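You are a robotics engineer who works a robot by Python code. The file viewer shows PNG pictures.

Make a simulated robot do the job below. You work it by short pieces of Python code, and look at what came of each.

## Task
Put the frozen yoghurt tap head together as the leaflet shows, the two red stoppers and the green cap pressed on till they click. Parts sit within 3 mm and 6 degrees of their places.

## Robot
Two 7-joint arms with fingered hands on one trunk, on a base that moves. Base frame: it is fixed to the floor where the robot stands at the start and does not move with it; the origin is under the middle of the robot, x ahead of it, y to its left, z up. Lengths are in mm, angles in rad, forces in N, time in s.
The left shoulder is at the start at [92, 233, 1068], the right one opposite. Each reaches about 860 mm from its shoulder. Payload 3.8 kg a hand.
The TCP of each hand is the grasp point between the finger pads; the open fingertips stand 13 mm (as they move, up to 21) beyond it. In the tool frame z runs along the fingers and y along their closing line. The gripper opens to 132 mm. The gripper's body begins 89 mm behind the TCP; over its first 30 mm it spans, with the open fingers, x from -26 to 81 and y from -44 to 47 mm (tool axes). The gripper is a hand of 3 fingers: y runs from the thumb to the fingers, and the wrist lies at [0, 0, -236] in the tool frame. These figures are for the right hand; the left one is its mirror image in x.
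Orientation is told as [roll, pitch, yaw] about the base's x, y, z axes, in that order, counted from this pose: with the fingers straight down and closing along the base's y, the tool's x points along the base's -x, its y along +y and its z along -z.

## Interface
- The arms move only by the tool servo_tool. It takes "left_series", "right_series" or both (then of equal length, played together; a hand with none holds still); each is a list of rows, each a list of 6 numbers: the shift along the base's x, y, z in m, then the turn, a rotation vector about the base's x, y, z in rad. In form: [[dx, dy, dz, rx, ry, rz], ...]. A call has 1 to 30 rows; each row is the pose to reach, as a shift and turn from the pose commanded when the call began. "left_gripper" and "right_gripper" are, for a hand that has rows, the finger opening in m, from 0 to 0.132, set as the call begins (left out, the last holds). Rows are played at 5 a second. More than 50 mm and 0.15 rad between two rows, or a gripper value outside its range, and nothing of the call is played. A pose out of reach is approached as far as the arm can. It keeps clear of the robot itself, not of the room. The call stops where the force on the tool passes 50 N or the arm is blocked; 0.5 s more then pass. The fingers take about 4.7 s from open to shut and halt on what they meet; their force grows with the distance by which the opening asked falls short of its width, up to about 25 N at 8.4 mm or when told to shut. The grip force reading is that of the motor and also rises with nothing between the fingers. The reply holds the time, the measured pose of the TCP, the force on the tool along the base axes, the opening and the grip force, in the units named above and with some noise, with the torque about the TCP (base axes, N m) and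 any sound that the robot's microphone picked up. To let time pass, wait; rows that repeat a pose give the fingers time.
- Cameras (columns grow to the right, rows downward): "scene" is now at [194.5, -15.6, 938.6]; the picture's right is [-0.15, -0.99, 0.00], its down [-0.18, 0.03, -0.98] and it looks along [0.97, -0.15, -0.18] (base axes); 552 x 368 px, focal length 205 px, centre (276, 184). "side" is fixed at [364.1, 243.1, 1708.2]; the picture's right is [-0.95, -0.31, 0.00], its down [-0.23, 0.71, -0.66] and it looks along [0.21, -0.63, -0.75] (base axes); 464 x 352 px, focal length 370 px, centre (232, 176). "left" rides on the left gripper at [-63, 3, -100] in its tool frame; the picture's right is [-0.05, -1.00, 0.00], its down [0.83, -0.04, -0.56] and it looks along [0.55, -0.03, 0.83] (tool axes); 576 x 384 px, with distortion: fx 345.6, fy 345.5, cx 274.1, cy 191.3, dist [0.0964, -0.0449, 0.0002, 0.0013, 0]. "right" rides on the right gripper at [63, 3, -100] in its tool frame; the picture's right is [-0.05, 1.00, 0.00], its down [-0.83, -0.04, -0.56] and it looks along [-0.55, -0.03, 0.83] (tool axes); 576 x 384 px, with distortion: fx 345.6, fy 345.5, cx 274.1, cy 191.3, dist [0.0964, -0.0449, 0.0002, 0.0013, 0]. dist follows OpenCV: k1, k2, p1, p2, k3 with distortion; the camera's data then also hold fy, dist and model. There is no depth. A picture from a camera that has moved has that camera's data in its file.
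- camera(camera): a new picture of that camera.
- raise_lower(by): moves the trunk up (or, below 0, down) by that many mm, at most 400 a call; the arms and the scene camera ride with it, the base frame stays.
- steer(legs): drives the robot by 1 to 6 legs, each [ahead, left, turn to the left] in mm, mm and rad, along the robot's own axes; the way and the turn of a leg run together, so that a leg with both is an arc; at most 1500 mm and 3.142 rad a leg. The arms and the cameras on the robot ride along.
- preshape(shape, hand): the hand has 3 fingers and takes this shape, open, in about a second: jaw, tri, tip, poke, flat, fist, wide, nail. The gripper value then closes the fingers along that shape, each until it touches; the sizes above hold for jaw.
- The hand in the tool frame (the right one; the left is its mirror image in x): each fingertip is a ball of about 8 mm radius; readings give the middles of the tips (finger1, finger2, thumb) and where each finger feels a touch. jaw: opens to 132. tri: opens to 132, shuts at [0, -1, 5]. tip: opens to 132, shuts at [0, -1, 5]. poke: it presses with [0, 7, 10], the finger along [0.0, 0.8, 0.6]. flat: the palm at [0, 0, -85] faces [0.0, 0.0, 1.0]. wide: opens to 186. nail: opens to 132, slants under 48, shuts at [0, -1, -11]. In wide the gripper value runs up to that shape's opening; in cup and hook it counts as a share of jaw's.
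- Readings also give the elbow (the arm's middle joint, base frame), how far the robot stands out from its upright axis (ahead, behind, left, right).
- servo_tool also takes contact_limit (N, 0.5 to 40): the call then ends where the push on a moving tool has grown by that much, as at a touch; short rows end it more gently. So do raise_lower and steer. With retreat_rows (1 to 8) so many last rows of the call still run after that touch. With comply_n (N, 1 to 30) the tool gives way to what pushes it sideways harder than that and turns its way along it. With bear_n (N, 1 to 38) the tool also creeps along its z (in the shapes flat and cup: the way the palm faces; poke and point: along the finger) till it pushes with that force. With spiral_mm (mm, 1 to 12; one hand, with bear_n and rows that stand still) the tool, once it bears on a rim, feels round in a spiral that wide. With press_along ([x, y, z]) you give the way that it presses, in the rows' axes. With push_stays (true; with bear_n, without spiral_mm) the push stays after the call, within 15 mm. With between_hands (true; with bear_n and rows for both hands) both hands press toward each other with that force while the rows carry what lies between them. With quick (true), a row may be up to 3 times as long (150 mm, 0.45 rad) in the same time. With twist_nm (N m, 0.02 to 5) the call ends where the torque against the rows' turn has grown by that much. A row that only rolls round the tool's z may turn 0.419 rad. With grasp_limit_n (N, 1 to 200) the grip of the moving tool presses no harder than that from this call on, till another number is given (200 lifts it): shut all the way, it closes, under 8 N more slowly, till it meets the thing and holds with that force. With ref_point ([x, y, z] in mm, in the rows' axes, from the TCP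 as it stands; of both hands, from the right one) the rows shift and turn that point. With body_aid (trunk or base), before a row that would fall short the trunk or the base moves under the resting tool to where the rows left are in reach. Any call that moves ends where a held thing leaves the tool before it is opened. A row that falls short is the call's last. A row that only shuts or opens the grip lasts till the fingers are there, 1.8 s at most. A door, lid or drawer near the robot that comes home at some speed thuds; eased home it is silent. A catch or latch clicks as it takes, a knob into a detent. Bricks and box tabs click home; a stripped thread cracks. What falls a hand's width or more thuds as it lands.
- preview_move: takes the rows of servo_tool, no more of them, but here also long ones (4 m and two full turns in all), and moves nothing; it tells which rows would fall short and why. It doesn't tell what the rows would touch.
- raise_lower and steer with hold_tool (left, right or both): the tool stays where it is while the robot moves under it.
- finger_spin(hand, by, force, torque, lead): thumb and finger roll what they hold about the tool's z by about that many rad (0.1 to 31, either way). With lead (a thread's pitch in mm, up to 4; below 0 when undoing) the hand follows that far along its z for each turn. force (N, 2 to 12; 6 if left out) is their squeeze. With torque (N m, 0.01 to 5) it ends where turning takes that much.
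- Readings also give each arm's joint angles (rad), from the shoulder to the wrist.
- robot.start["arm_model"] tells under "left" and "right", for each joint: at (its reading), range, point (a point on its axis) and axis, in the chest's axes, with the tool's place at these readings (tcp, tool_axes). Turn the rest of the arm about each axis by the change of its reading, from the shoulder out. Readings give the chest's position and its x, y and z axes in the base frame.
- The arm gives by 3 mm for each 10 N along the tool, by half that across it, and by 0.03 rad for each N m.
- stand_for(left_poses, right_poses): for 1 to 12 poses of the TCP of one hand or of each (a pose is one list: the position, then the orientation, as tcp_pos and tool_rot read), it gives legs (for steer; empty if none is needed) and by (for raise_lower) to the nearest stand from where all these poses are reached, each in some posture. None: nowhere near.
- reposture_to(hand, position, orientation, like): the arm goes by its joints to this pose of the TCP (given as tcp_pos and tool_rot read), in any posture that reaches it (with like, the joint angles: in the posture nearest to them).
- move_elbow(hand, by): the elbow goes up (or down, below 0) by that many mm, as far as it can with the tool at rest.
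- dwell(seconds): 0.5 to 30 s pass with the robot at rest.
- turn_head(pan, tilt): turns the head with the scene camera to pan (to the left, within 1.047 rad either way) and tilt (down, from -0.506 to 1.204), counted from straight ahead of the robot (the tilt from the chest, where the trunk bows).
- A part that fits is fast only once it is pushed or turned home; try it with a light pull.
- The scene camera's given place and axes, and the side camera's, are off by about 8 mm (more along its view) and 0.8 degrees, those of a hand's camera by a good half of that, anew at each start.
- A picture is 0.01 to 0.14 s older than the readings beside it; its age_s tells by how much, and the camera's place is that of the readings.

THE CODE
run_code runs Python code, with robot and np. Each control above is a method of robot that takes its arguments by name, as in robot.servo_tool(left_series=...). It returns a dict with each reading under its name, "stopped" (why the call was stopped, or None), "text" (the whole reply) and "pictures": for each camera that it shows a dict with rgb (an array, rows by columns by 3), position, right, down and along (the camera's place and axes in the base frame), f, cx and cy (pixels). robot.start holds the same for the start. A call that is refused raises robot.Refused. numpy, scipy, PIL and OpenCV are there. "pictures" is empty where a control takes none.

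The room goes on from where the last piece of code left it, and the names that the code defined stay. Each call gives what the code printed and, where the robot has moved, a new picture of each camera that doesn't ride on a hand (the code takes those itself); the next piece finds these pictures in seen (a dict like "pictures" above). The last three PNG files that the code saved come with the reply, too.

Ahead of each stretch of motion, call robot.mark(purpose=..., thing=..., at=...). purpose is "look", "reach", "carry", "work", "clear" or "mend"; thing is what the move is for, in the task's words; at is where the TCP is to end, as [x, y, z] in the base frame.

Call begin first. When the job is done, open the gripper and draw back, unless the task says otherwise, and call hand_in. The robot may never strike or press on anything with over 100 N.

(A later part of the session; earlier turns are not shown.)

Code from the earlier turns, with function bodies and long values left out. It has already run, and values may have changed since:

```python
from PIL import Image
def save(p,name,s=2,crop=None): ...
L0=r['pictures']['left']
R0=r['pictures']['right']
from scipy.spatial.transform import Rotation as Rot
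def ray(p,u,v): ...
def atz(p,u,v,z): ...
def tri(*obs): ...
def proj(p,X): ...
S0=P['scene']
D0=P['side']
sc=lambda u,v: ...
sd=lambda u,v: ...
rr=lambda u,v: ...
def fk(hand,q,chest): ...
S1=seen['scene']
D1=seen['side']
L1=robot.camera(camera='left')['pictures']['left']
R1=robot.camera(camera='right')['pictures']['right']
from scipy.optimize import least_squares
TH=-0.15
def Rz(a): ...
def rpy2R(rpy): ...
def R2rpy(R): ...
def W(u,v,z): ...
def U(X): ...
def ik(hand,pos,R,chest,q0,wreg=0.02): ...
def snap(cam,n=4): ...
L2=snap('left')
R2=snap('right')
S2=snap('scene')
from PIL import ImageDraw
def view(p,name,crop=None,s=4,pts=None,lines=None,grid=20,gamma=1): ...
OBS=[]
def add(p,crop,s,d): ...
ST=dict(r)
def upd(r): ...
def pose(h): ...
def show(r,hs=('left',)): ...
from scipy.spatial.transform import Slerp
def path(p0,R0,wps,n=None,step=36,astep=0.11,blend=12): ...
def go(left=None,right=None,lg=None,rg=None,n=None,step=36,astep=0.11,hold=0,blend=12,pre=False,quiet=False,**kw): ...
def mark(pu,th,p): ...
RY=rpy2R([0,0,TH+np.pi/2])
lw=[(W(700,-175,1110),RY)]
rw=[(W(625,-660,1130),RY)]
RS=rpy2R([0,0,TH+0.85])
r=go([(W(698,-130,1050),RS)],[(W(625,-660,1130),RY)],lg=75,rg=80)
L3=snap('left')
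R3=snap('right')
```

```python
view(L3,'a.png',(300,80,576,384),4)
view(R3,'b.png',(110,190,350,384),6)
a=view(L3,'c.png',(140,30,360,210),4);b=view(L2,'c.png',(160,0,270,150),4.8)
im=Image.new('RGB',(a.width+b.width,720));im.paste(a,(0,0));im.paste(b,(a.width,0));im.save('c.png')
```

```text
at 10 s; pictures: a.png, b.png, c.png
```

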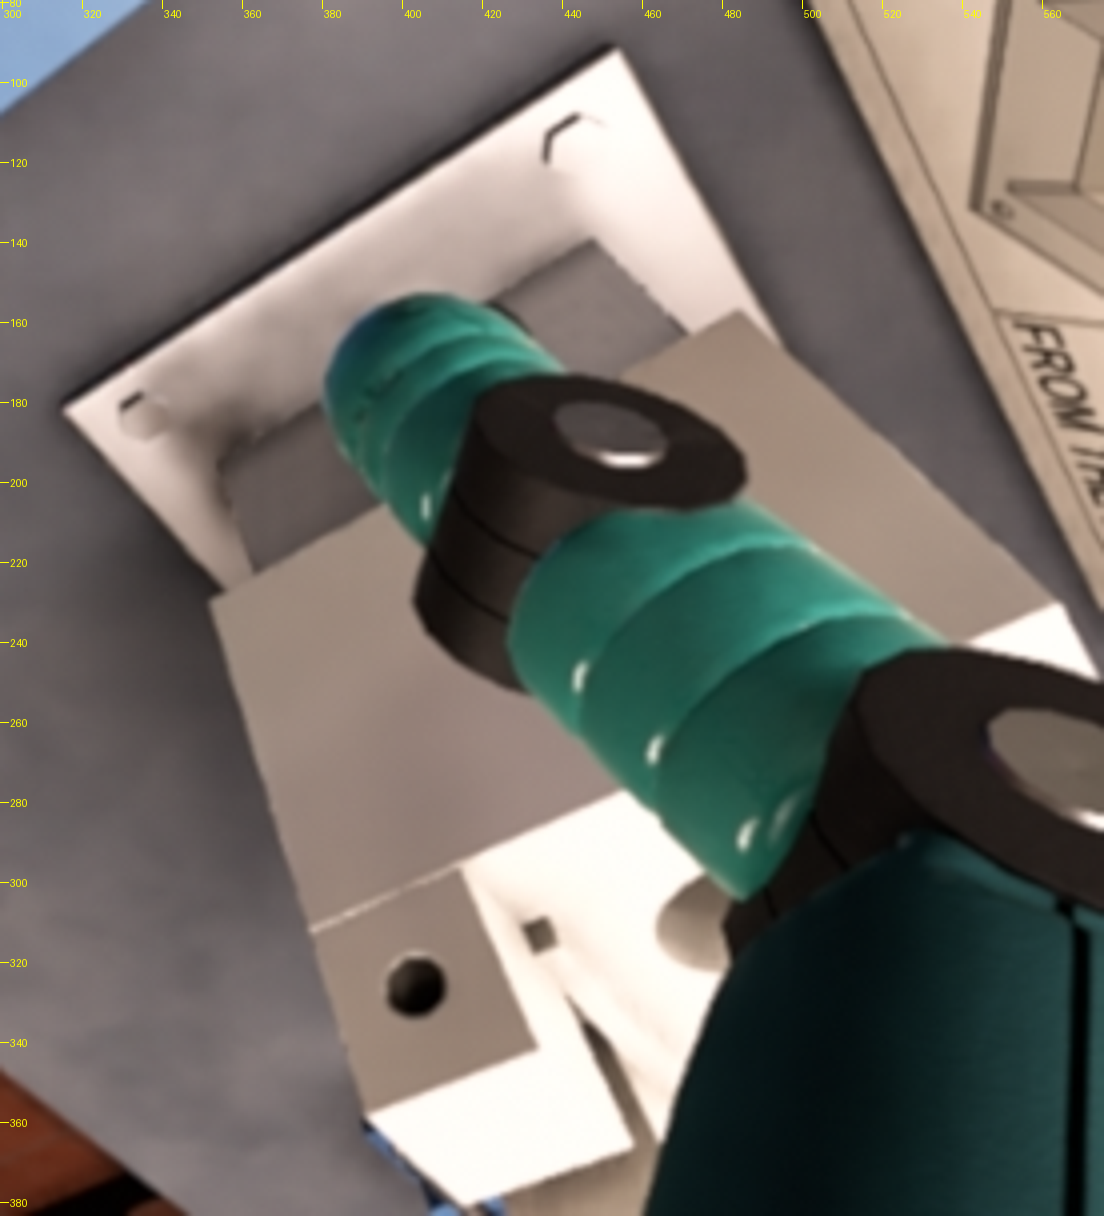

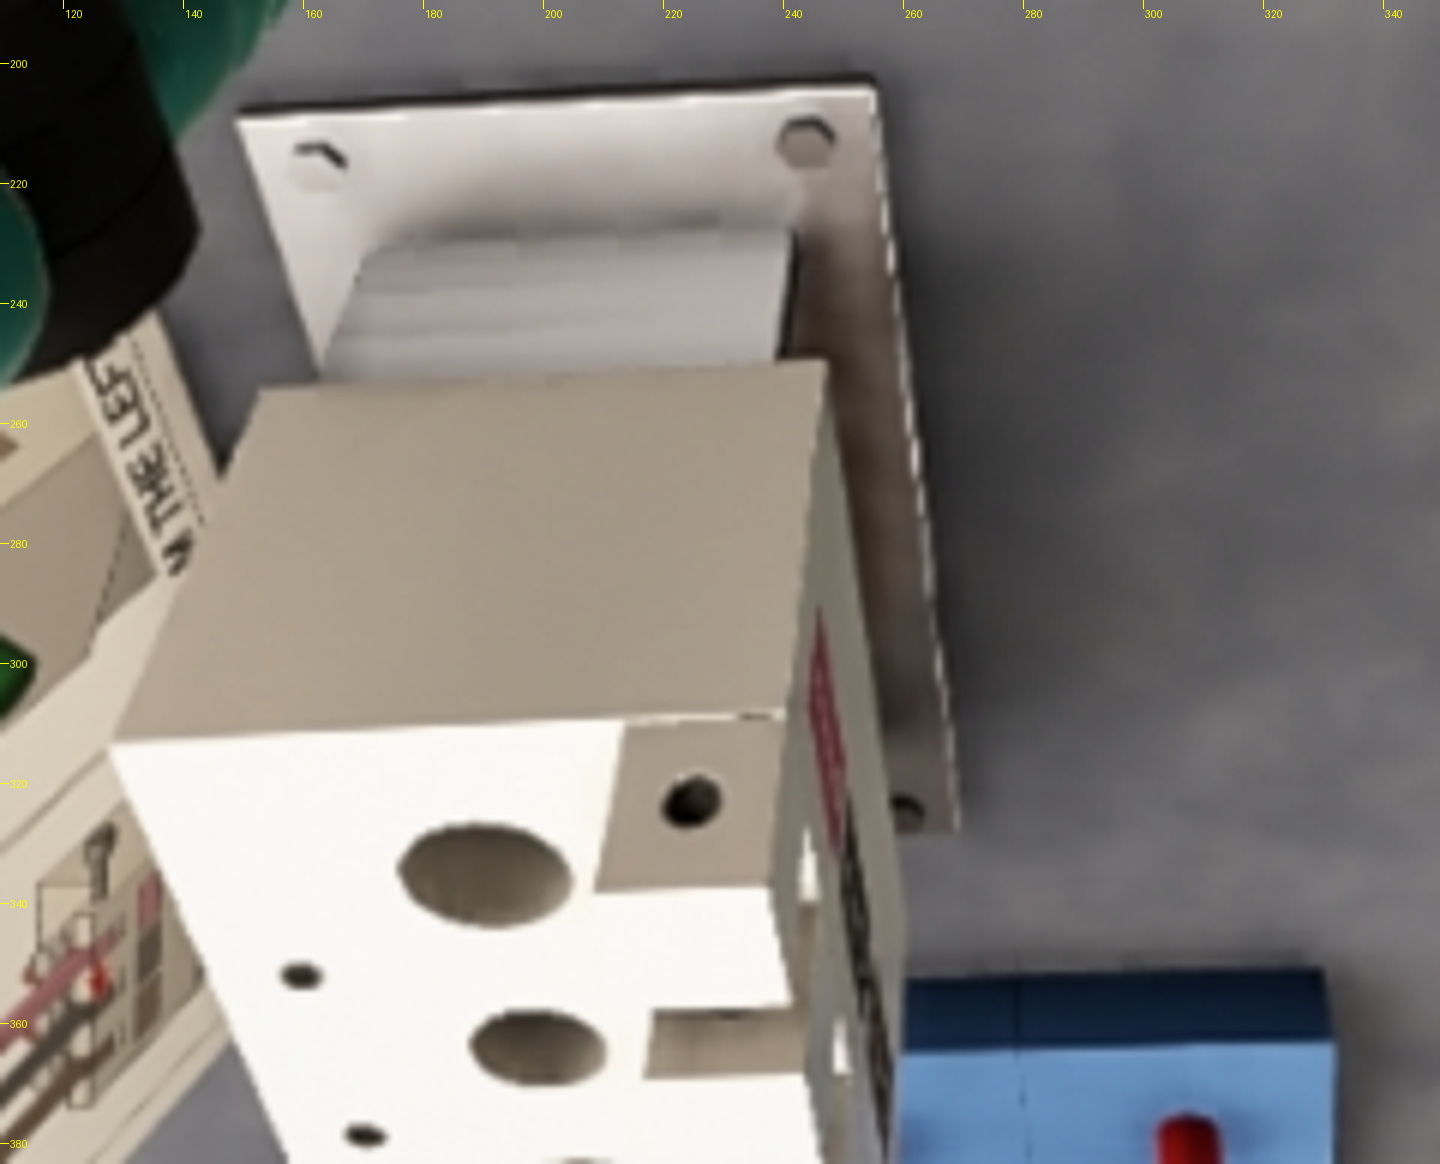

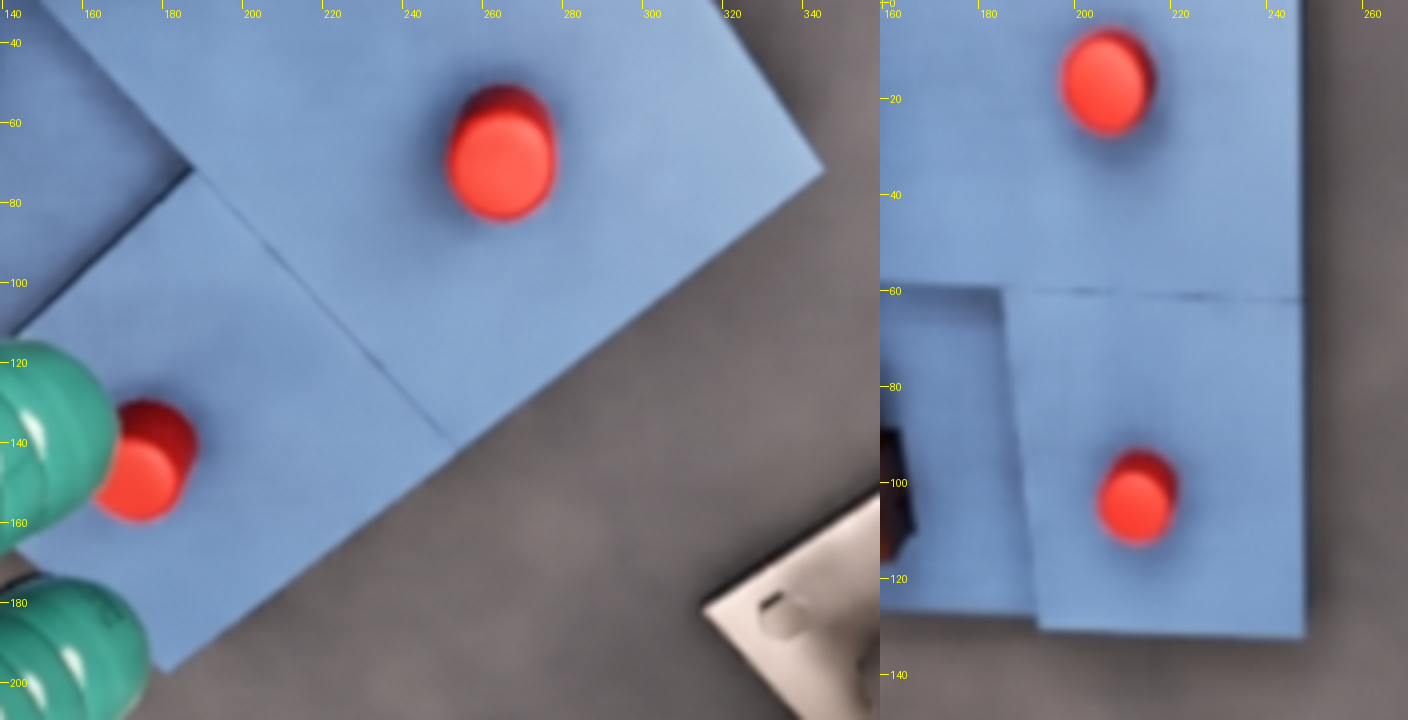

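```python
add(L3,(300,80),4,dict(plFL=(63,410),plBL=(619,48),botL=(209,602),botBL=(740,309),backL=(1061,604),b1FL=(310,932),b1BL=(461,865),t1FL=(366,1115),t1BL=(539,1049),t1BR=(634,1146),t1FR=(465,1207),p1L=(416,987)))
add(R3,(110,190),6,dict(plBR=(235,120),plFR=(876,88),botR=(826,359),botBR=(260,389),backR=(109,745),b4BR=(624,721),t4BR=(594,893),t4FR=(768,886),p4R=(691,801),hR=(486,876),hM=(538,1049),sR=(301,976),sL=(366,1136),t3BR=(643,1079),t3FR=(805,1073),plFL=(960,831),trFR=(1336,1041),trMR=(1019,1049)))
add(L3,(140,30),4,dict(trBR=(826,171),trMR=(459,449),trFR=(166,673),trI=(193,169),st2=(501,166),st1=(136,479)))
add(L2,(160,0),4.8,dict(trMR=(1303-880,300),trFR=(1305-880,638),trI=(1002-880,289),trFI=(1039-880,629),st2=(1103-880,85),st1=(1134-880,507)))
add(R1,(0,0),2.5,dict(trFR=(471,481),trBR=(484,710),trFI=(607,489),trI=(603,613),st1=(544,565),st2=(545,686),plFL=(361,592),plBL=(384,744),botL=(277,657),backL=(246,920),p1L=(190,833)))
BP=dict(x=671.,y=-466,z=1012,yaw=-0.15,uF=-55,uB=-25,hl=30,hw=90,p=50,sw=10,ub=55,hb=80,su=38,sv=25,pu=-40,pz=15,q0=-65,q1=65,qw=120,qz=-122)
def bpt(k,b):
    e={'1L':b['hw'],'1R':b['p']+b['sw'],'2L':b['p']-b['sw'],'2R':b['sw'],'3L':-b['sw'],'3R':-b['p']+b['sw'],'4L':-b['p']-b['sw'],'4R':-b['hw']}
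    sg={'L':1,'M':0,'R':-1}
    if len(k)==4 and k[0] in'tb' and k[1] in'1234': return [b['u'+k[2]],e[k[1]+k[3]],b['hl'] if k[0]=='t' else 0]
    if len(k)==3 and k[0]=='p' and k[1] in'1234': return [b['pu'],e[k[1:]],b['pz']]
    if k in('backL','backR'): return [b['ub'],sg[k[-1]]*b['hw'],0]
    if k in('botL','botR'): return [b['uF'],sg[k[-1]]*b['hw'],-b['hb']]
    if k in('botBL','botBR'): return [b['ub'],sg[k[-1]]*b['hw'],-b['hb']]
    if k in('sL','sR'): return [b['su'],sg[k[-1]]*b['sv'],0]
    if k in('hL','hM','hR'): return [0,sg[k[-1]]*b['p'],0]
    if k in('plFL','plFR','plBL','plBR'): return [b['q0'] if k[2]=='F' else b['q1'],sg[k[-1]]*b['qw'],b['qz']]
    return None
def Bw(q,b=None):
    b=b or BP; return (Rz(b['yaw'])@np.array(q,float).T).T+np.array([b['x'],b['y'],b['z']])
def Bl(X): return (Rz(-BP['yaw'])@(np.array(X,float)-np.array([BP['x'],BP['y'],BP['z']])).T).T
CAL={c:np.zeros(6) for c in('left','right','scene')};FP={};VE={}
def cor(p,e=None):
    if e is None: e=CAL[p['cam']]+VE.get(id(p),0)
    M=np.array([p['right'],p['down'],p['along']]).T
    q={k:p[k] for k in p};q['position']=p['position']+M@e[:3];M=M@Rot.from_rotvec(e[3:]).as_matrix()
    q['right'],q['down'],q['along']=M.T;return q
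EXTRA=[]
def BA(verbose=True):
    global BP
    fk_=sorted({k for p,k,o in OBS if bpt(k,BP) is None and sum(1 for o2 in OBS if o2[1]==k)>1})
    for k in fk_:
        if k not in FP: FP[k]=tri(*[(cor(p),*o) for p,kk,o in OBS if kk==k])[0]
    views={id(p):p for p,k,o in OBS};vk=list(views);bk=list(BP);ck=list(CAL)
    vo={i:[(k,o) for p,k,o in OBS if id(p)==i and (k in fk_ or bpt(k,BP) is not None)] for i in vk}
    x0=np.r_[[BP[k] for k in bk],np.concatenate([CAL[c] for c in ck]),np.concatenate([FP[k] for k in fk_]),np.concatenate([VE.get(i,np.zeros(6)) for i in vk])]
    def un(x):
        b=dict(zip(bk,x));i=len(bk);c={k:x[i+6*j:i+6*j+6] for j,k in enumerate(ck)};i+=6*len(ck)
        f={k:x[i+3*j:i+3*j+3] for j,k in enumerate(fk_)};i+=3*len(fk_)
        return b,c,f,{k:x[i+6*j:i+6*j+6] for j,k in enumerate(vk)}
    def res(x,det=False):
        b,c,f,v=un(x);out=[];Rb=Rz(b['yaw']);tb=np.array([b['x'],b['y'],b['z']])
        for i in vk:
            p=views[i];q=cor(p,c[p['cam']]+v[i])
            X=[f[k] if k in f else Rb@bpt(k,b)+tb for k,o in vo[i]]
            e=proj(q,X)-np.array([o for k,o in vo[i]]);out.append(e.ravel()/0.35)
            if det: print(p['cam'],len(e),'rms',np.sqrt((e**2).mean()).round(2),[(k,ee.round(1)) for (k,o),ee in zip(vo[i],e) if np.abs(ee).max()>.9],v[i][:3].round(2))
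            out.append(v[i]/np.r_[[.25]*3,[.0008]*3])
        for k in ck: out.append(c[k]/(np.r_[[3]*3,[.006]*3]*(2 if k=='scene' else 1)))
        for fn in EXTRA: out.append(np.atleast_1d(fn(b,c,f)))
        return np.concatenate(out)
    s=least_squares(res,x0,x_scale='jac',loss='soft_l1',f_scale=2)
    b,c,f,v=un(s.x);BP=b;CAL.update(c);FP.update(f);VE.update(v)
    if verbose:
        res(s.x,True);sd=np.sqrt(np.diag(np.linalg.pinv(s.jac.T@s.jac)));bs,cs,fs,_=un(sd)
        print({k:(round(b[k],4 if k=='yaw' else 1),round(bs[k],4 if k=='yaw' else 1)) for k in bk})
        for k in ck: print(k,c[k].round(4),cs[k].round(4))
        for k in fk_: print(k,U(f[k]).round(1),fs[k].round(1))
np.set_printoptions(suppress=True,linewidth=170,legacy='1.25')
BA()
```

```text
right 25 rms 0.48 [('botR', array([-0. ,  2.8]))] [ 0.11  0.24 -0.17]
left 25 rms 0.24 [] [-0.14  0.25 -0.03]
scene 20 rms 0.21 [] [ 0.    0.   -0.01]
left 18 rms 0.2 [] [ 0.14 -0.24  0.02]
right 18 rms 0.25 [] [ 0.13 -0.18  0.18]
right 11 rms 0.33 [] [-0.27 -0.03  0.02]
{'x': (664.7, 0.4), 'y': (-459.6, 0.4), 'z': (1011.1, 2.5), 'yaw': (-0.1409, 0.0015), 'uF': (-54.5, 0.2), 'uB': (-29.0, 0.2), 'hl': (29.6, 0.1), 'hw': (87.5, 0.1), 'p': (49.7, 0.1), 'sw': (9.5, 0.1), 'ub': (52.9, 0.3), 'hb': (79.5, 0.2), 'su': (37.0, 0.3), 'sv': (24.9, 0.2), 'pu': (-41.6, 0.3), 'pz': (15.2, 0.2), 'q0': (-64.0, 0.3), 'q1': (64.6, 0.3), 'qw': (118.6, 0.2), 'qz': (-124.8, 0.3)}
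left [-0.484   1.1926 -2.4109 -0.0057 -0.0017  0.0104] [0.659  1.4687 2.0767 0.0017 0.0016 0.0015]
right [-0.7954  3.4703  6.3954  0.0092 -0.013  -0.    ] [0.5648 1.4295 2.0844 0.0011 0.0012 0.0013]
scene [ 2.8669  2.7356 -5.7492 -0.007   0.003   0.0006] [0.7446 2.498  0.8383 0.0034 0.0027 0.0014]
st1 [ 604.2 -127.1  918.7] [0.6 0.6 2.5]
st2 [ 693.9 -126.1  918.6] [0.5 0.6 2.6]
trBR [ 734.4 -165.8  902.7] [0.5 0.6 2.6]
trFI [563.7 -97.  902.5] [0.6 0.7 2.6]
trFR [ 564.6 -166.7  902.6] [0.6 0.6 2.5]
trI [648.5 -96.3 902.9] [0.6 0.6 2.6]
trMR [ 649.6 -166.   902.1] [0.6 0.6 2.6]
at 10 s; pictures: none, as the robot has not moved
```

```python
OBS[:]=[o for o in OBS if not(o[0] is R2 and o[1]=='botR')]
BA(False)
def circ(c,r,n=(0,0,1),m=40):
    n=np.array(n,float);n/=np.linalg.norm(n);a=np.cross(n,[1,0,0] if abs(n[0])<.9 else [0,1,0]);a/=np.linalg.norm(a);b=np.cross(n,a)
    t=np.linspace(0,2*np.pi,m);return np.array(c)+r*(np.outer(np.cos(t),a)+np.outer(np.sin(t),b))
def tiplines(p,h='left',rad=8):
    q=cor(p);P,R=pose(h);return [proj(q,circ(P+R@t,rad,P+R@t-q['position'])) for t in np.array(ST[h+'_fingertips'])]
q=cor(L3)
view(L3,'a.png',(80,30,480,250),3.5,lines=tiplines(L3)+[proj(q,circ(FP['st2']-[0,0,dz],9)) for dz in(0,16)])
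view(R3,'b.png',(80,60,500,260),3.4,lines=tiplines(R3,'right'))
S3=snap('scene');view(S3,'c.png',(0,90,160,368),4,lines=tiplines(S3))
```

```text
at 10 s; pictures: a.png, b.png, c.png
```

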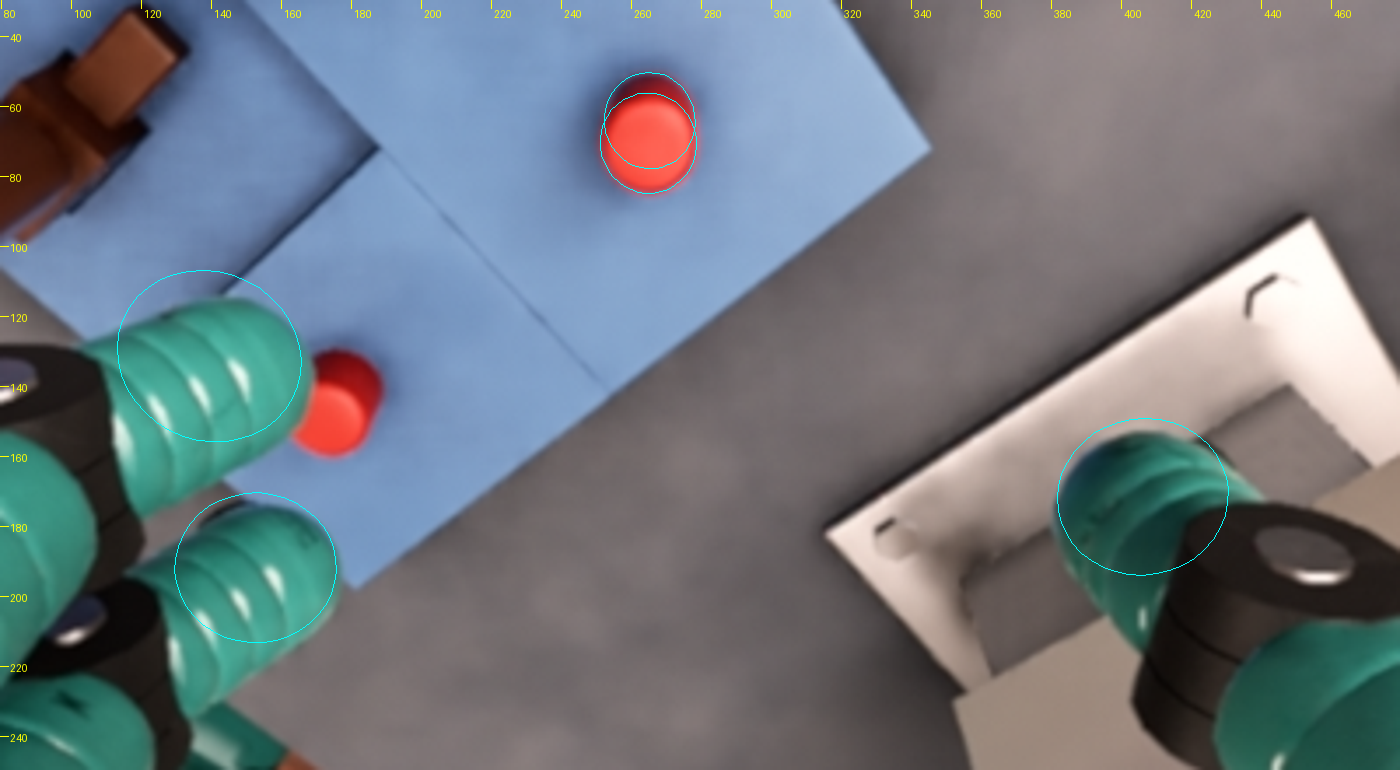

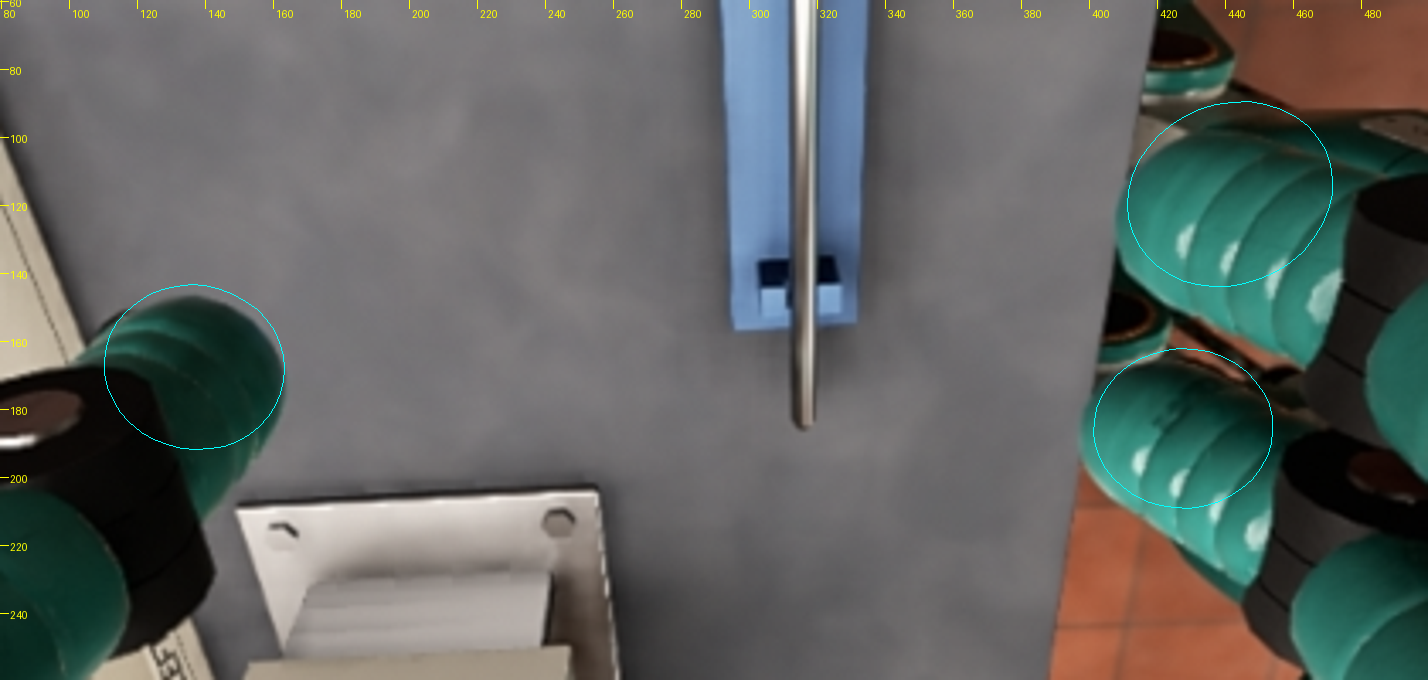

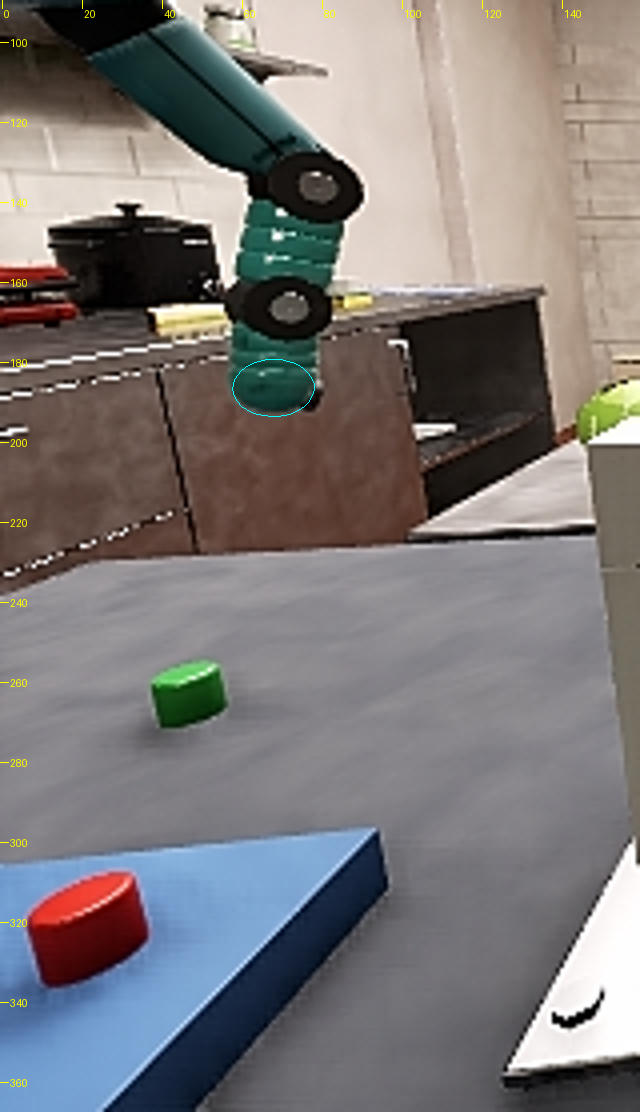

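```python
g=FP['st2']-RS@np.array([0,2.1,0]);g[2]=916
mark('reach','red stopper',g)
r=go([(g+[0,0,50],RS),(g+[0,0,22],RS)],lg=34,n=8)
L4=snap('left');q=cor(L4)
view(L4,'a.png',None,2.5,lines=tiplines(L4)+[proj(q,circ(FP['st2']-[0,0,dz],9)) for dz in(0,16)],pts=proj(q,[FP[k] for k in('trBR','trMR','trFR','trI')]+[Bw(bpt(k,BP)) for k in('plFL','plBL')]))
P,R=pose('left');print(R.T@(FP['st2']-P))
```

```text
t 11.8 stopped: None
left uvz [ 694.5 -126.8  938.1] rot [0.003, 0.0, 0.701] F [-0.   0.3 -0.6] M [0.01 0.02 0.03] w 33.3 gf 0.1 tips [[-12.0, 25.0, 4.7], [11.8, 25.9, 4.4], [0.0, -25.9, 4.3]] q [1.557, 1.182, -1.421, 1.955, -1.51, 1.377, 0.374]
  | left joints allow a turn about the tool's z of: [3.316, -2.618]
[-0.17038841  0.97659652 19.47115396]
at 12 s; pictures: scene, side, a.png
```

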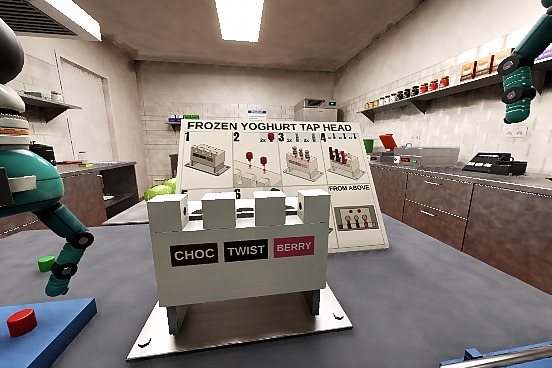

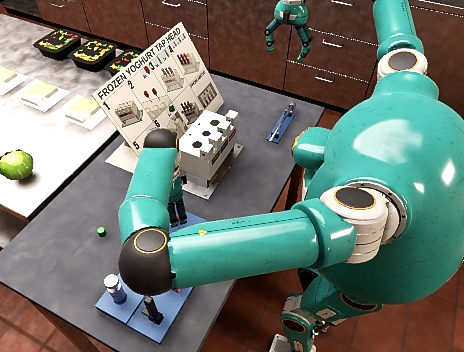

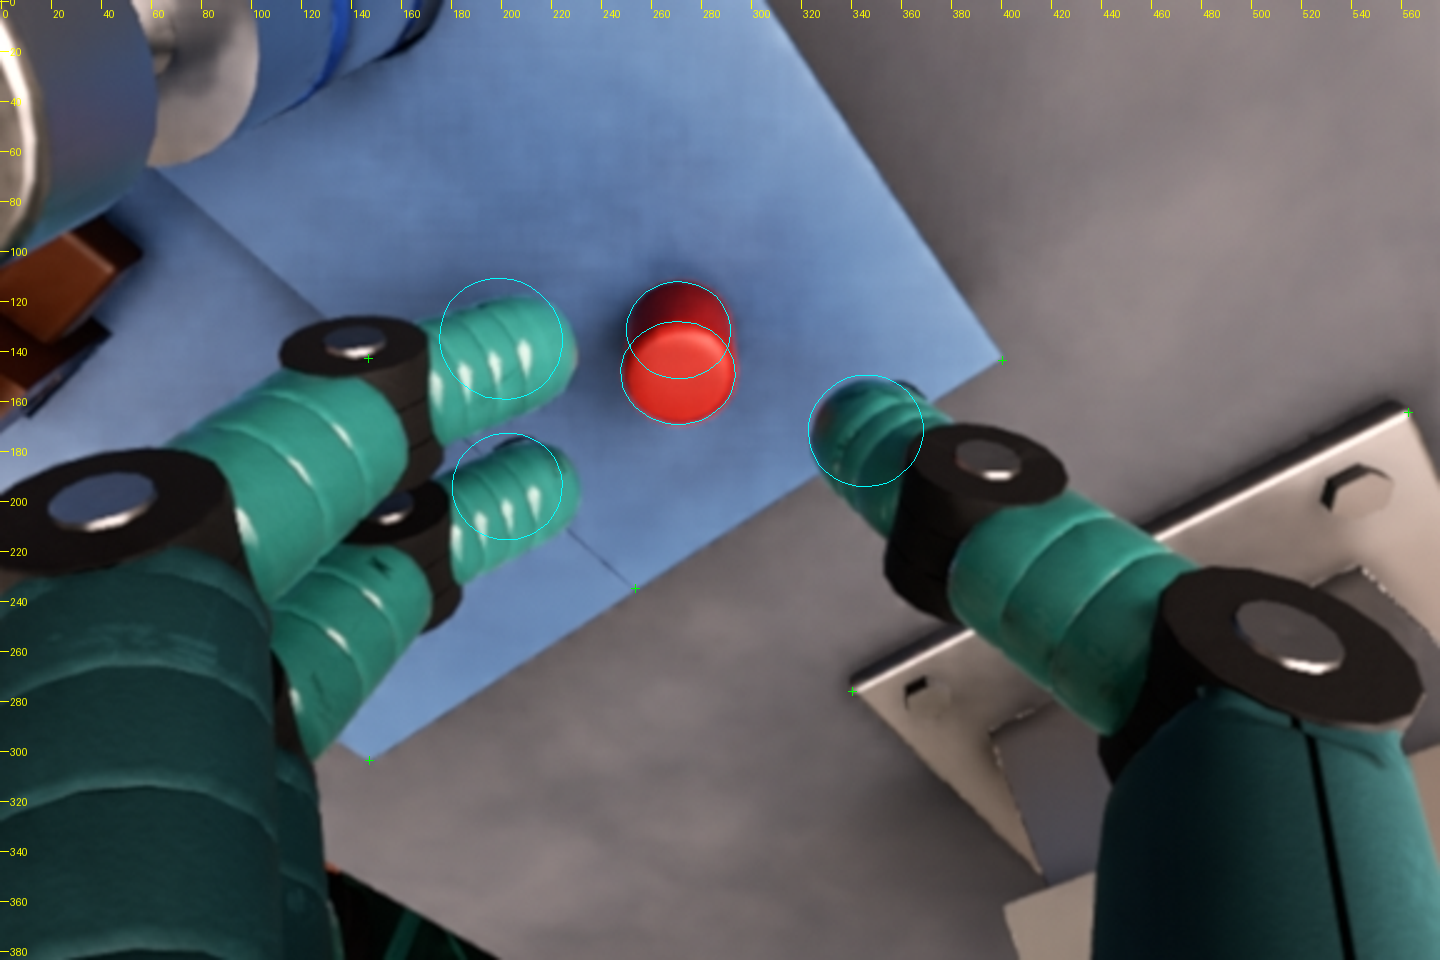

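```python
add(L4,(0,0),2.5,dict(trBR=(1002,361),trMR=(636,589),trFR=(370,761),plFL=(852,691),plBL=(1409,411)))
def rel(h,d,n=4,rv=(0,0,0),hold=0,g=None,quiet=False,ease=True,**kw):
    s=np.arange(1,n+1)/n
    if ease: s=(1-np.cos(np.pi*s))/2*.5+s*.5
    rows=[np.r_[np.array(d,float)*x/1000,np.array(rv,float)*x].tolist() for x in s];rows+=[rows[-1]]*hold
    a={h+'_series':rows}
    if g is not None:a[h+'_gripper']=g/1000
    r=upd(robot.servo_tool(**a,**kw))
    if not quiet: show(r,[h])
    return r
rows=[[0,0,-z/1000,0,0,0] for z in(4,9,14,18,20,21.5,23,24.5,26)]
r=upd(robot.servo_tool(left_series=rows,left_gripper=0.027,contact_limit=2.5));show(r)
```

```text
t 14.0 stopped: stopped in row 8 (left hand): the force on the tool changed by as much as was asked; the commanded pose now lies on the row's line, as far along as the tool got
left uvz [ 695.2 -127.9  916.8] rot [0.003, 0.0, 0.701] F [ 0.1  0.  -0.1] M [-0.03  0.04  0.  ] w 26.1 gf 0.0 tips [[-11.7, 20.6, 5.0], [11.4, 21.1, 5.1], [0.2, -23.5, 3.8]] q [1.52, 1.166, -1.436, 1.95, -1.55, 1.346, 0.379]
  | left joints allow a turn about the tool's z of: [3.316, -2.618]
  | stopped in row 8 (left hand): the force on the tool changed by as much as was asked; the commanded pose now lies on the row's line, as far along as the tool got
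at 14 s; pictures: scene, side
```

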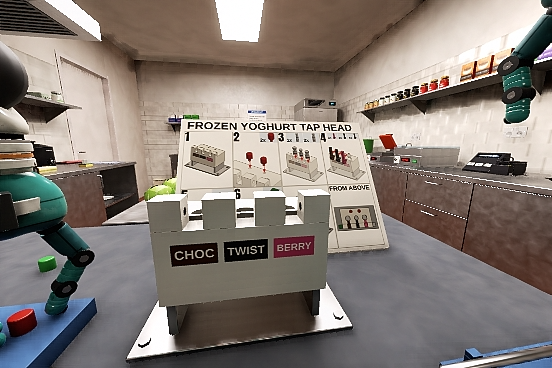

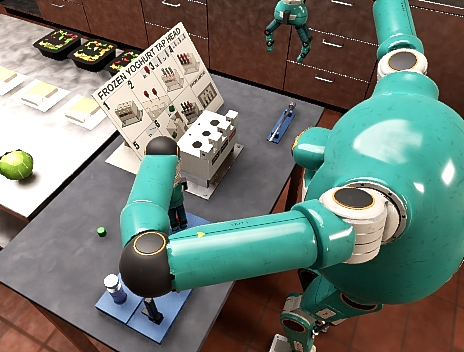

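```python
r=rel('left',[0,0,0.8],n=1,g=0,hold=5)
L5=snap('left');q=cor(L5)
view(L5,'a.png',(150,90,400,280),5,lines=tiplines(L5)+[proj(q,circ(FP['st2']-[0,0,dz],9)) for dz in(0,16)])
P,R=pose('left');print(R.T@(FP['st2']-P))
```

```text
t 16.3 stopped: None
left uvz [ 695.2 -128.7  917.1] rot [0.003, 0.0, 0.701] F [0.1 0.4 0.6] M [-0.01  0.03 -0.03] w 6.1 gf 17.5 tips [[-11.6, 11.9, 6.1], [12.0, 9.0, 4.9], [-0.1, -12.1, 3.4]] q [1.52, 1.166, -1.435, 1.95, -1.548, 1.347, 0.379]
  | left_mean force: [-0.11, 0.25, -0.23]
  | left_touch: [[-8.9, 7.6, 6.5], [7.0, 6.8, 5.3], [-0.8, -6.2, 3.6]]
  | right_mean force: [0.28, -0.06, -0.07]
  | left joints allow a turn about the tool's z of: [3.316, -2.618]
[-1.07825403  2.89047437 -1.52319889]
at 16 s; pictures: scene, side, a.png
```

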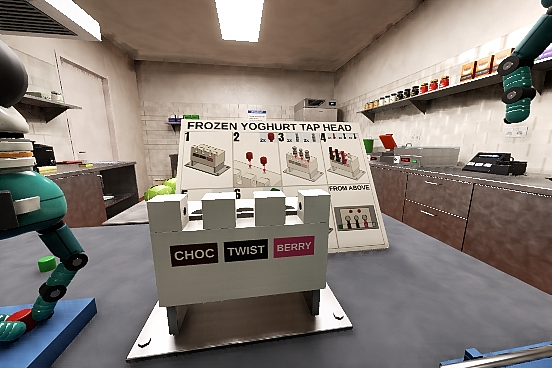

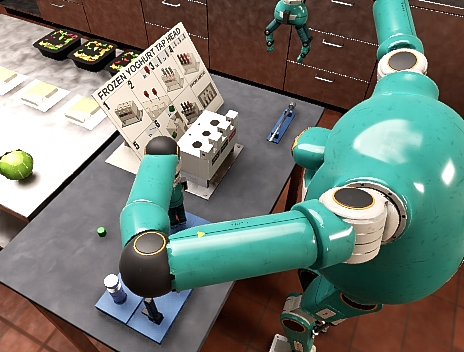

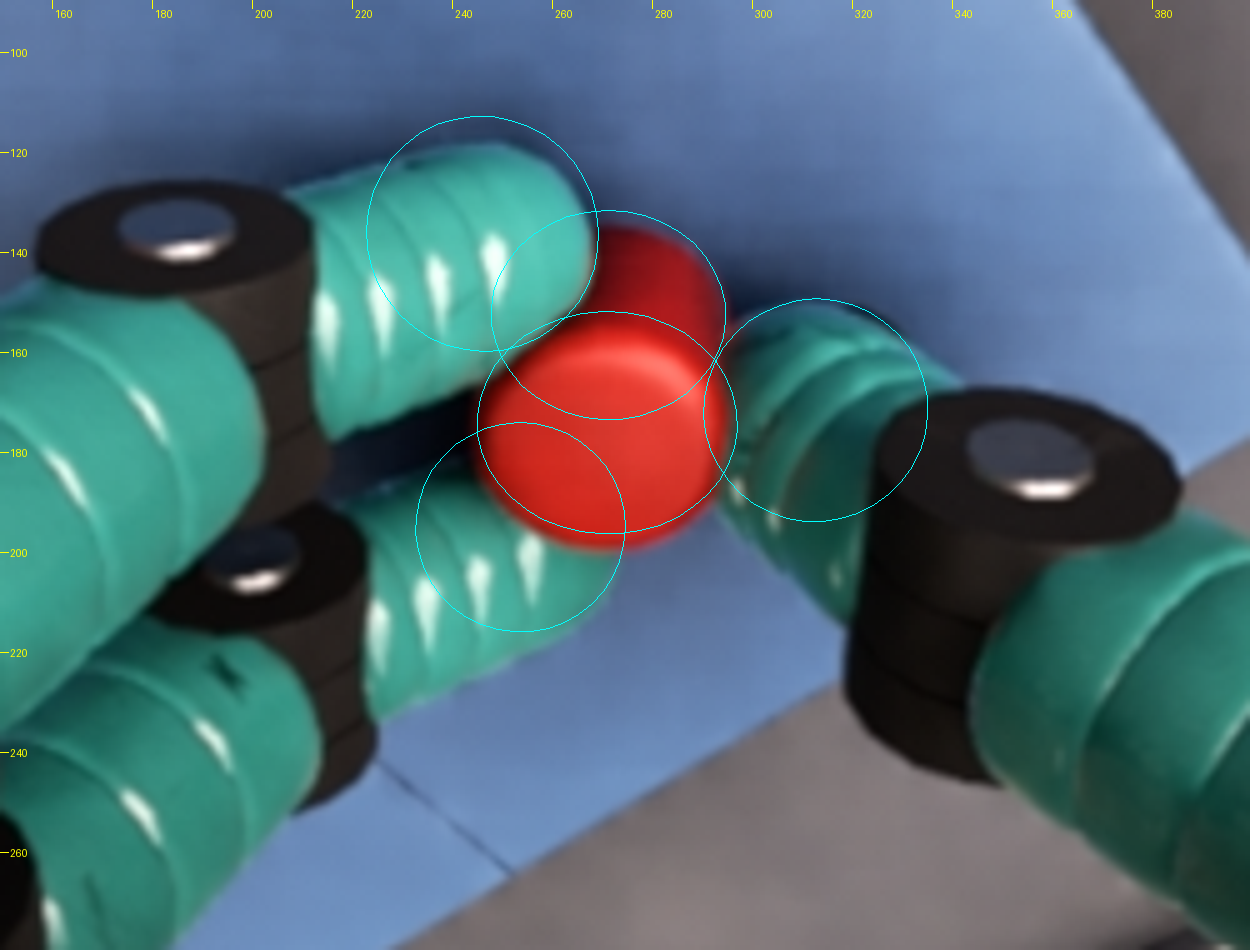

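```python
BA(False)
P,R=pose('left');off=np.array([-0.2,3.0,0])
H=Bw(bpt('sR',BP));t=H-RS@off
mark('carry','red stopper',t+[0,0,15])
r=go([(P+[0,0,45],RS),(W(715,-175,1050),RS),(W(740,-270,1075),RS),(t+W(0,15,58),RS),(t+[0,0,42],RS)],step=30,blend=20,hold=1)
def tri3(tag,c,w=45,lines3=[],pts3=None,cams=('left','right','scene'),size=640,n=3):
    ps={};ims=[]
    for cam in cams:
        p=snap(cam,n);ps[cam]=p
    return ps,draw3(ps,tag,c,w,lines3,pts3,size)
def draw3(ps,tag,c,w=45,lines3=[],pts3=None,size=640):
    ims=[]
    for cam,p in ps.items():
        q=cor(p);u=proj(q,c)[0];hw=max(10,int(w*p['f']/((np.array(c)-q['position'])@q['along'])))
        x,y=int(u[0]),int(u[1])
        ims.append(view(p,'tmp.jpg',(x-hw,y-hw,x+hw,y+hw),size/2/hw,lines=[proj(q,l) for l in lines3],pts=None if pts3 is None else proj(q,pts3),grid=10 if hw<60 else 20))
        print(cam,'crop',(x-hw,y-hw),'s',round(size/2/hw,3))
    im=Image.new('RGB',(size*len(ims),size))
    for i,a in enumerate(ims): im.paste(a,(size*i,0))
    im.save(tag)
P,R=pose('left')
ls=[circ(P+R@(off+[0,0,z]),9,R[:,2]) for z in(-1.5,14.5)]+[circ(H,4)]
ps,_=tri3('a.png',H+[0,0,20],40,ls)
view(ps['left'],'b.png',None,2.5)
```

```text
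t 18.4 stopped: stopped in row 9 (left hand): the held thing left the tool; the commanded pose is now the measured one
left uvz [ 732.6 -243.7 1071. ] rot [0.0, -0.002, 0.697] F [ 0.5 -0.  -0.3] M [ 0.04  0.04 -0.01] w 0.1 gf 24.2 tips [[-11.6, 3.9, 3.8], [12.6, 4.5, 3.5], [0.1, -4.9, 2.8]] q [1.838, 0.88, -1.312, 1.642, -1.307, 1.62, 0.436]
  | left joints allow a turn about the tool's z of: [3.491, -2.618]
  | heard: thud
  | stopped in row 9 (left hand): the held thing left the tool; the commanded pose is now the measured one
left crop (400, 199) s 4.776
right crop (115, 331) s 8.205
scene crop (234, 160) s 11.852
at 19 s; pictures: scene, side, a.png, b.png
```

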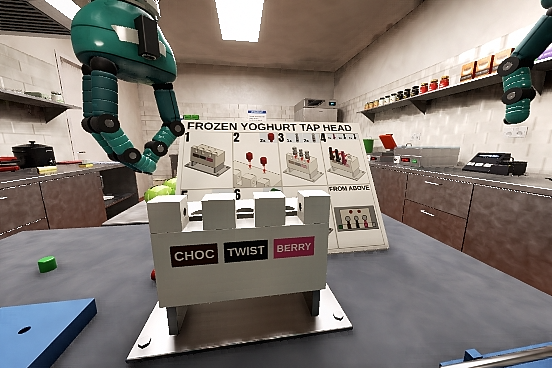

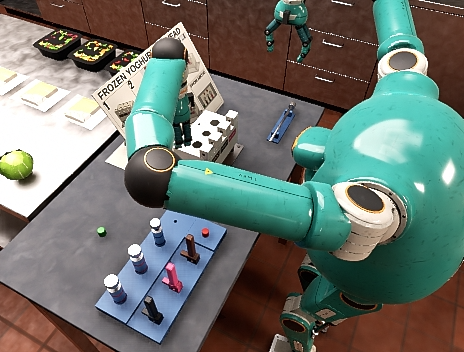

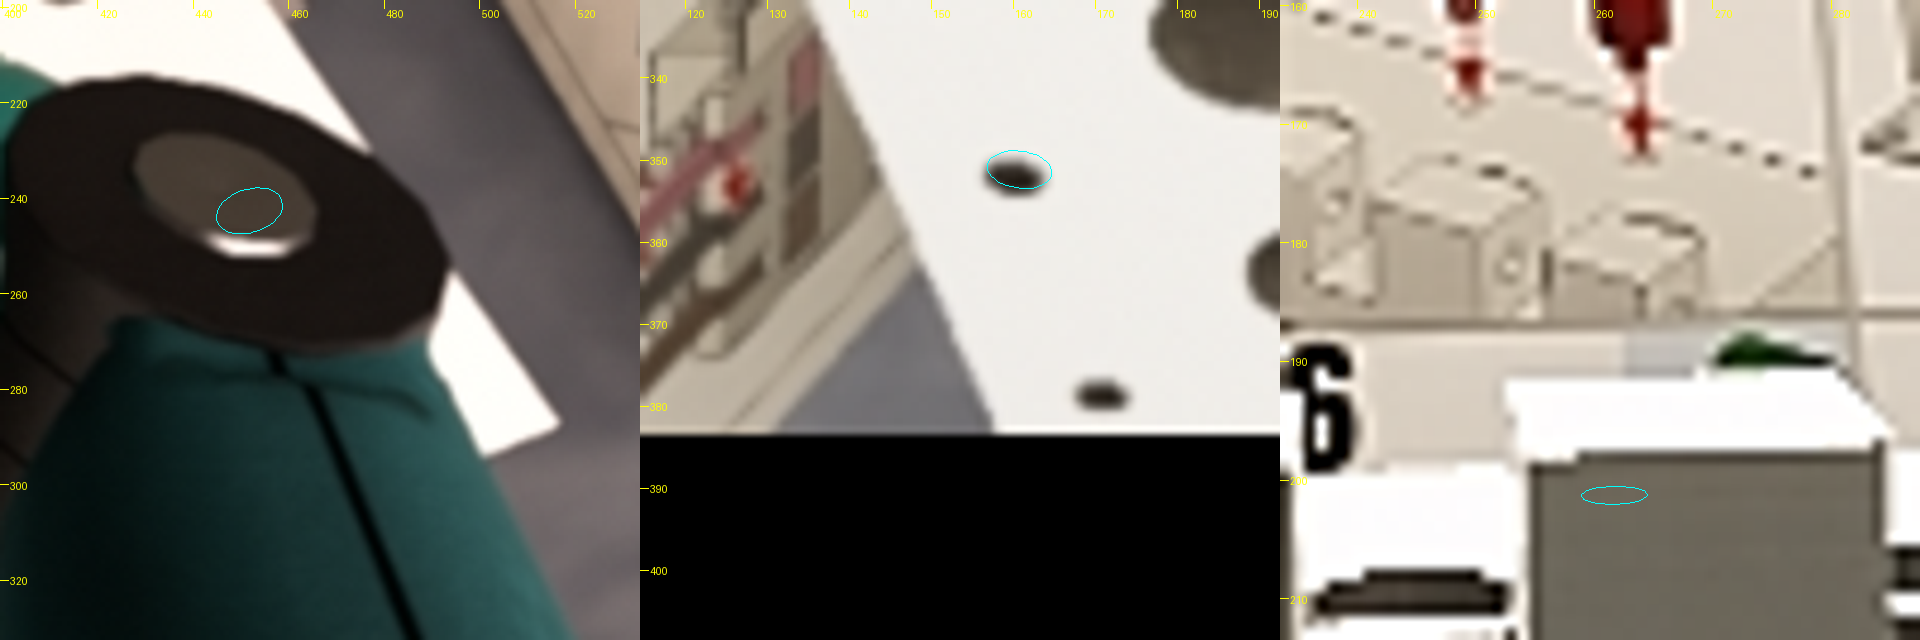

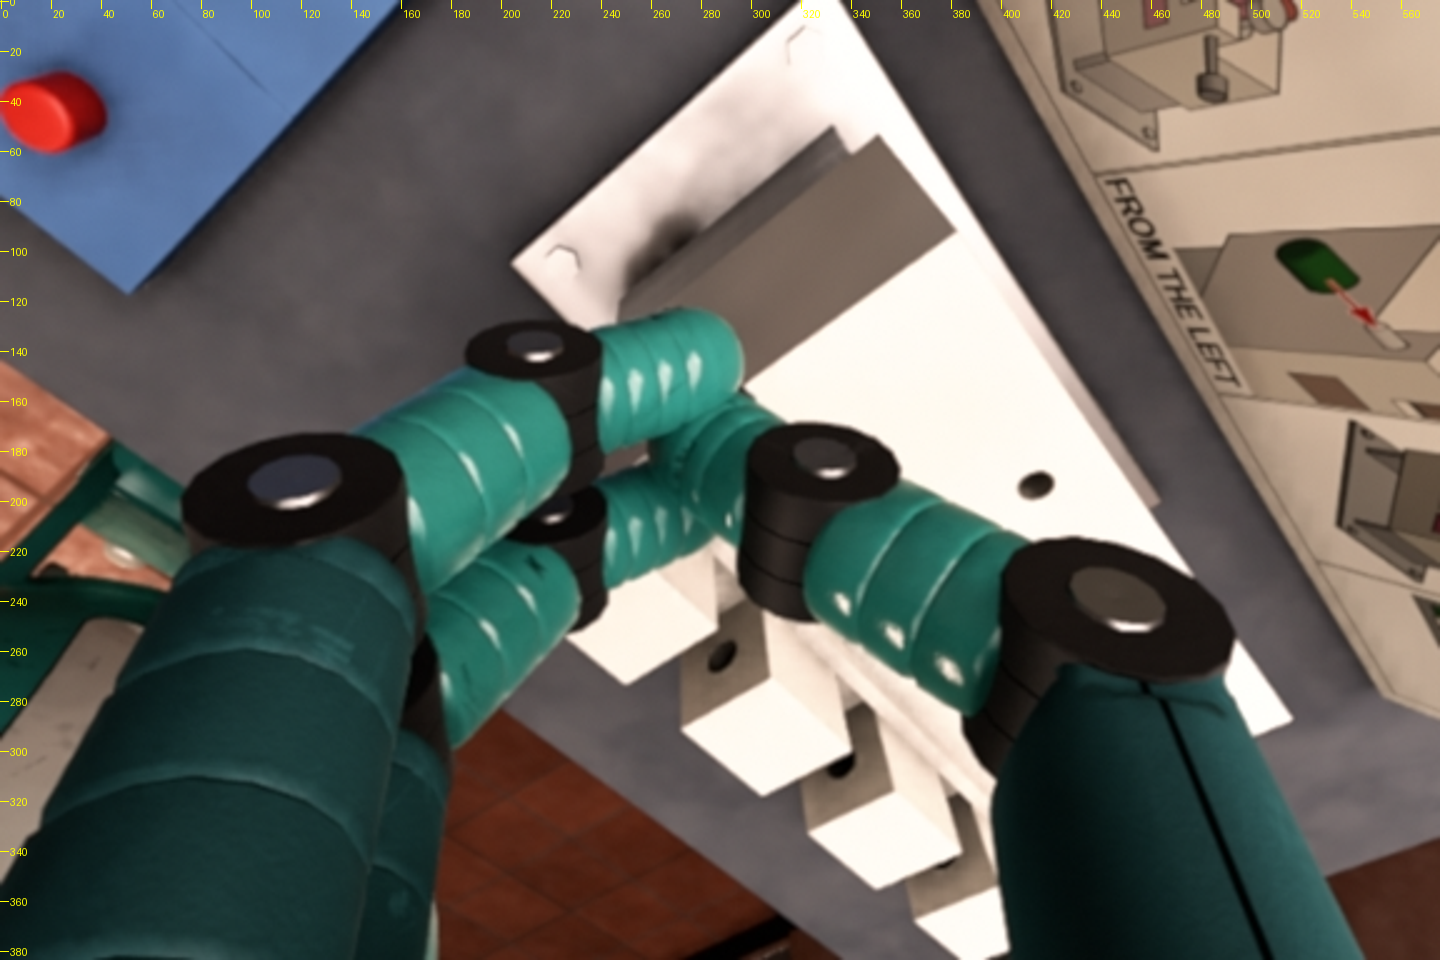

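```python
L6=ps['left'];S6=snap('scene');D6=snap('side');R6=snap('right')
view(S6,'a.png',(100,220,220,340),8);view(D6,'b.png',(90,110,270,260),7);view(R6,'c.png',None,2)
print(S6['position']-S2['position'],R6['position']-R3['position'])
```

```text
[-0.1  0.2  1.5] [0.1 0.  0. ]
at 19 s; pictures: a.png, b.png, c.png
```

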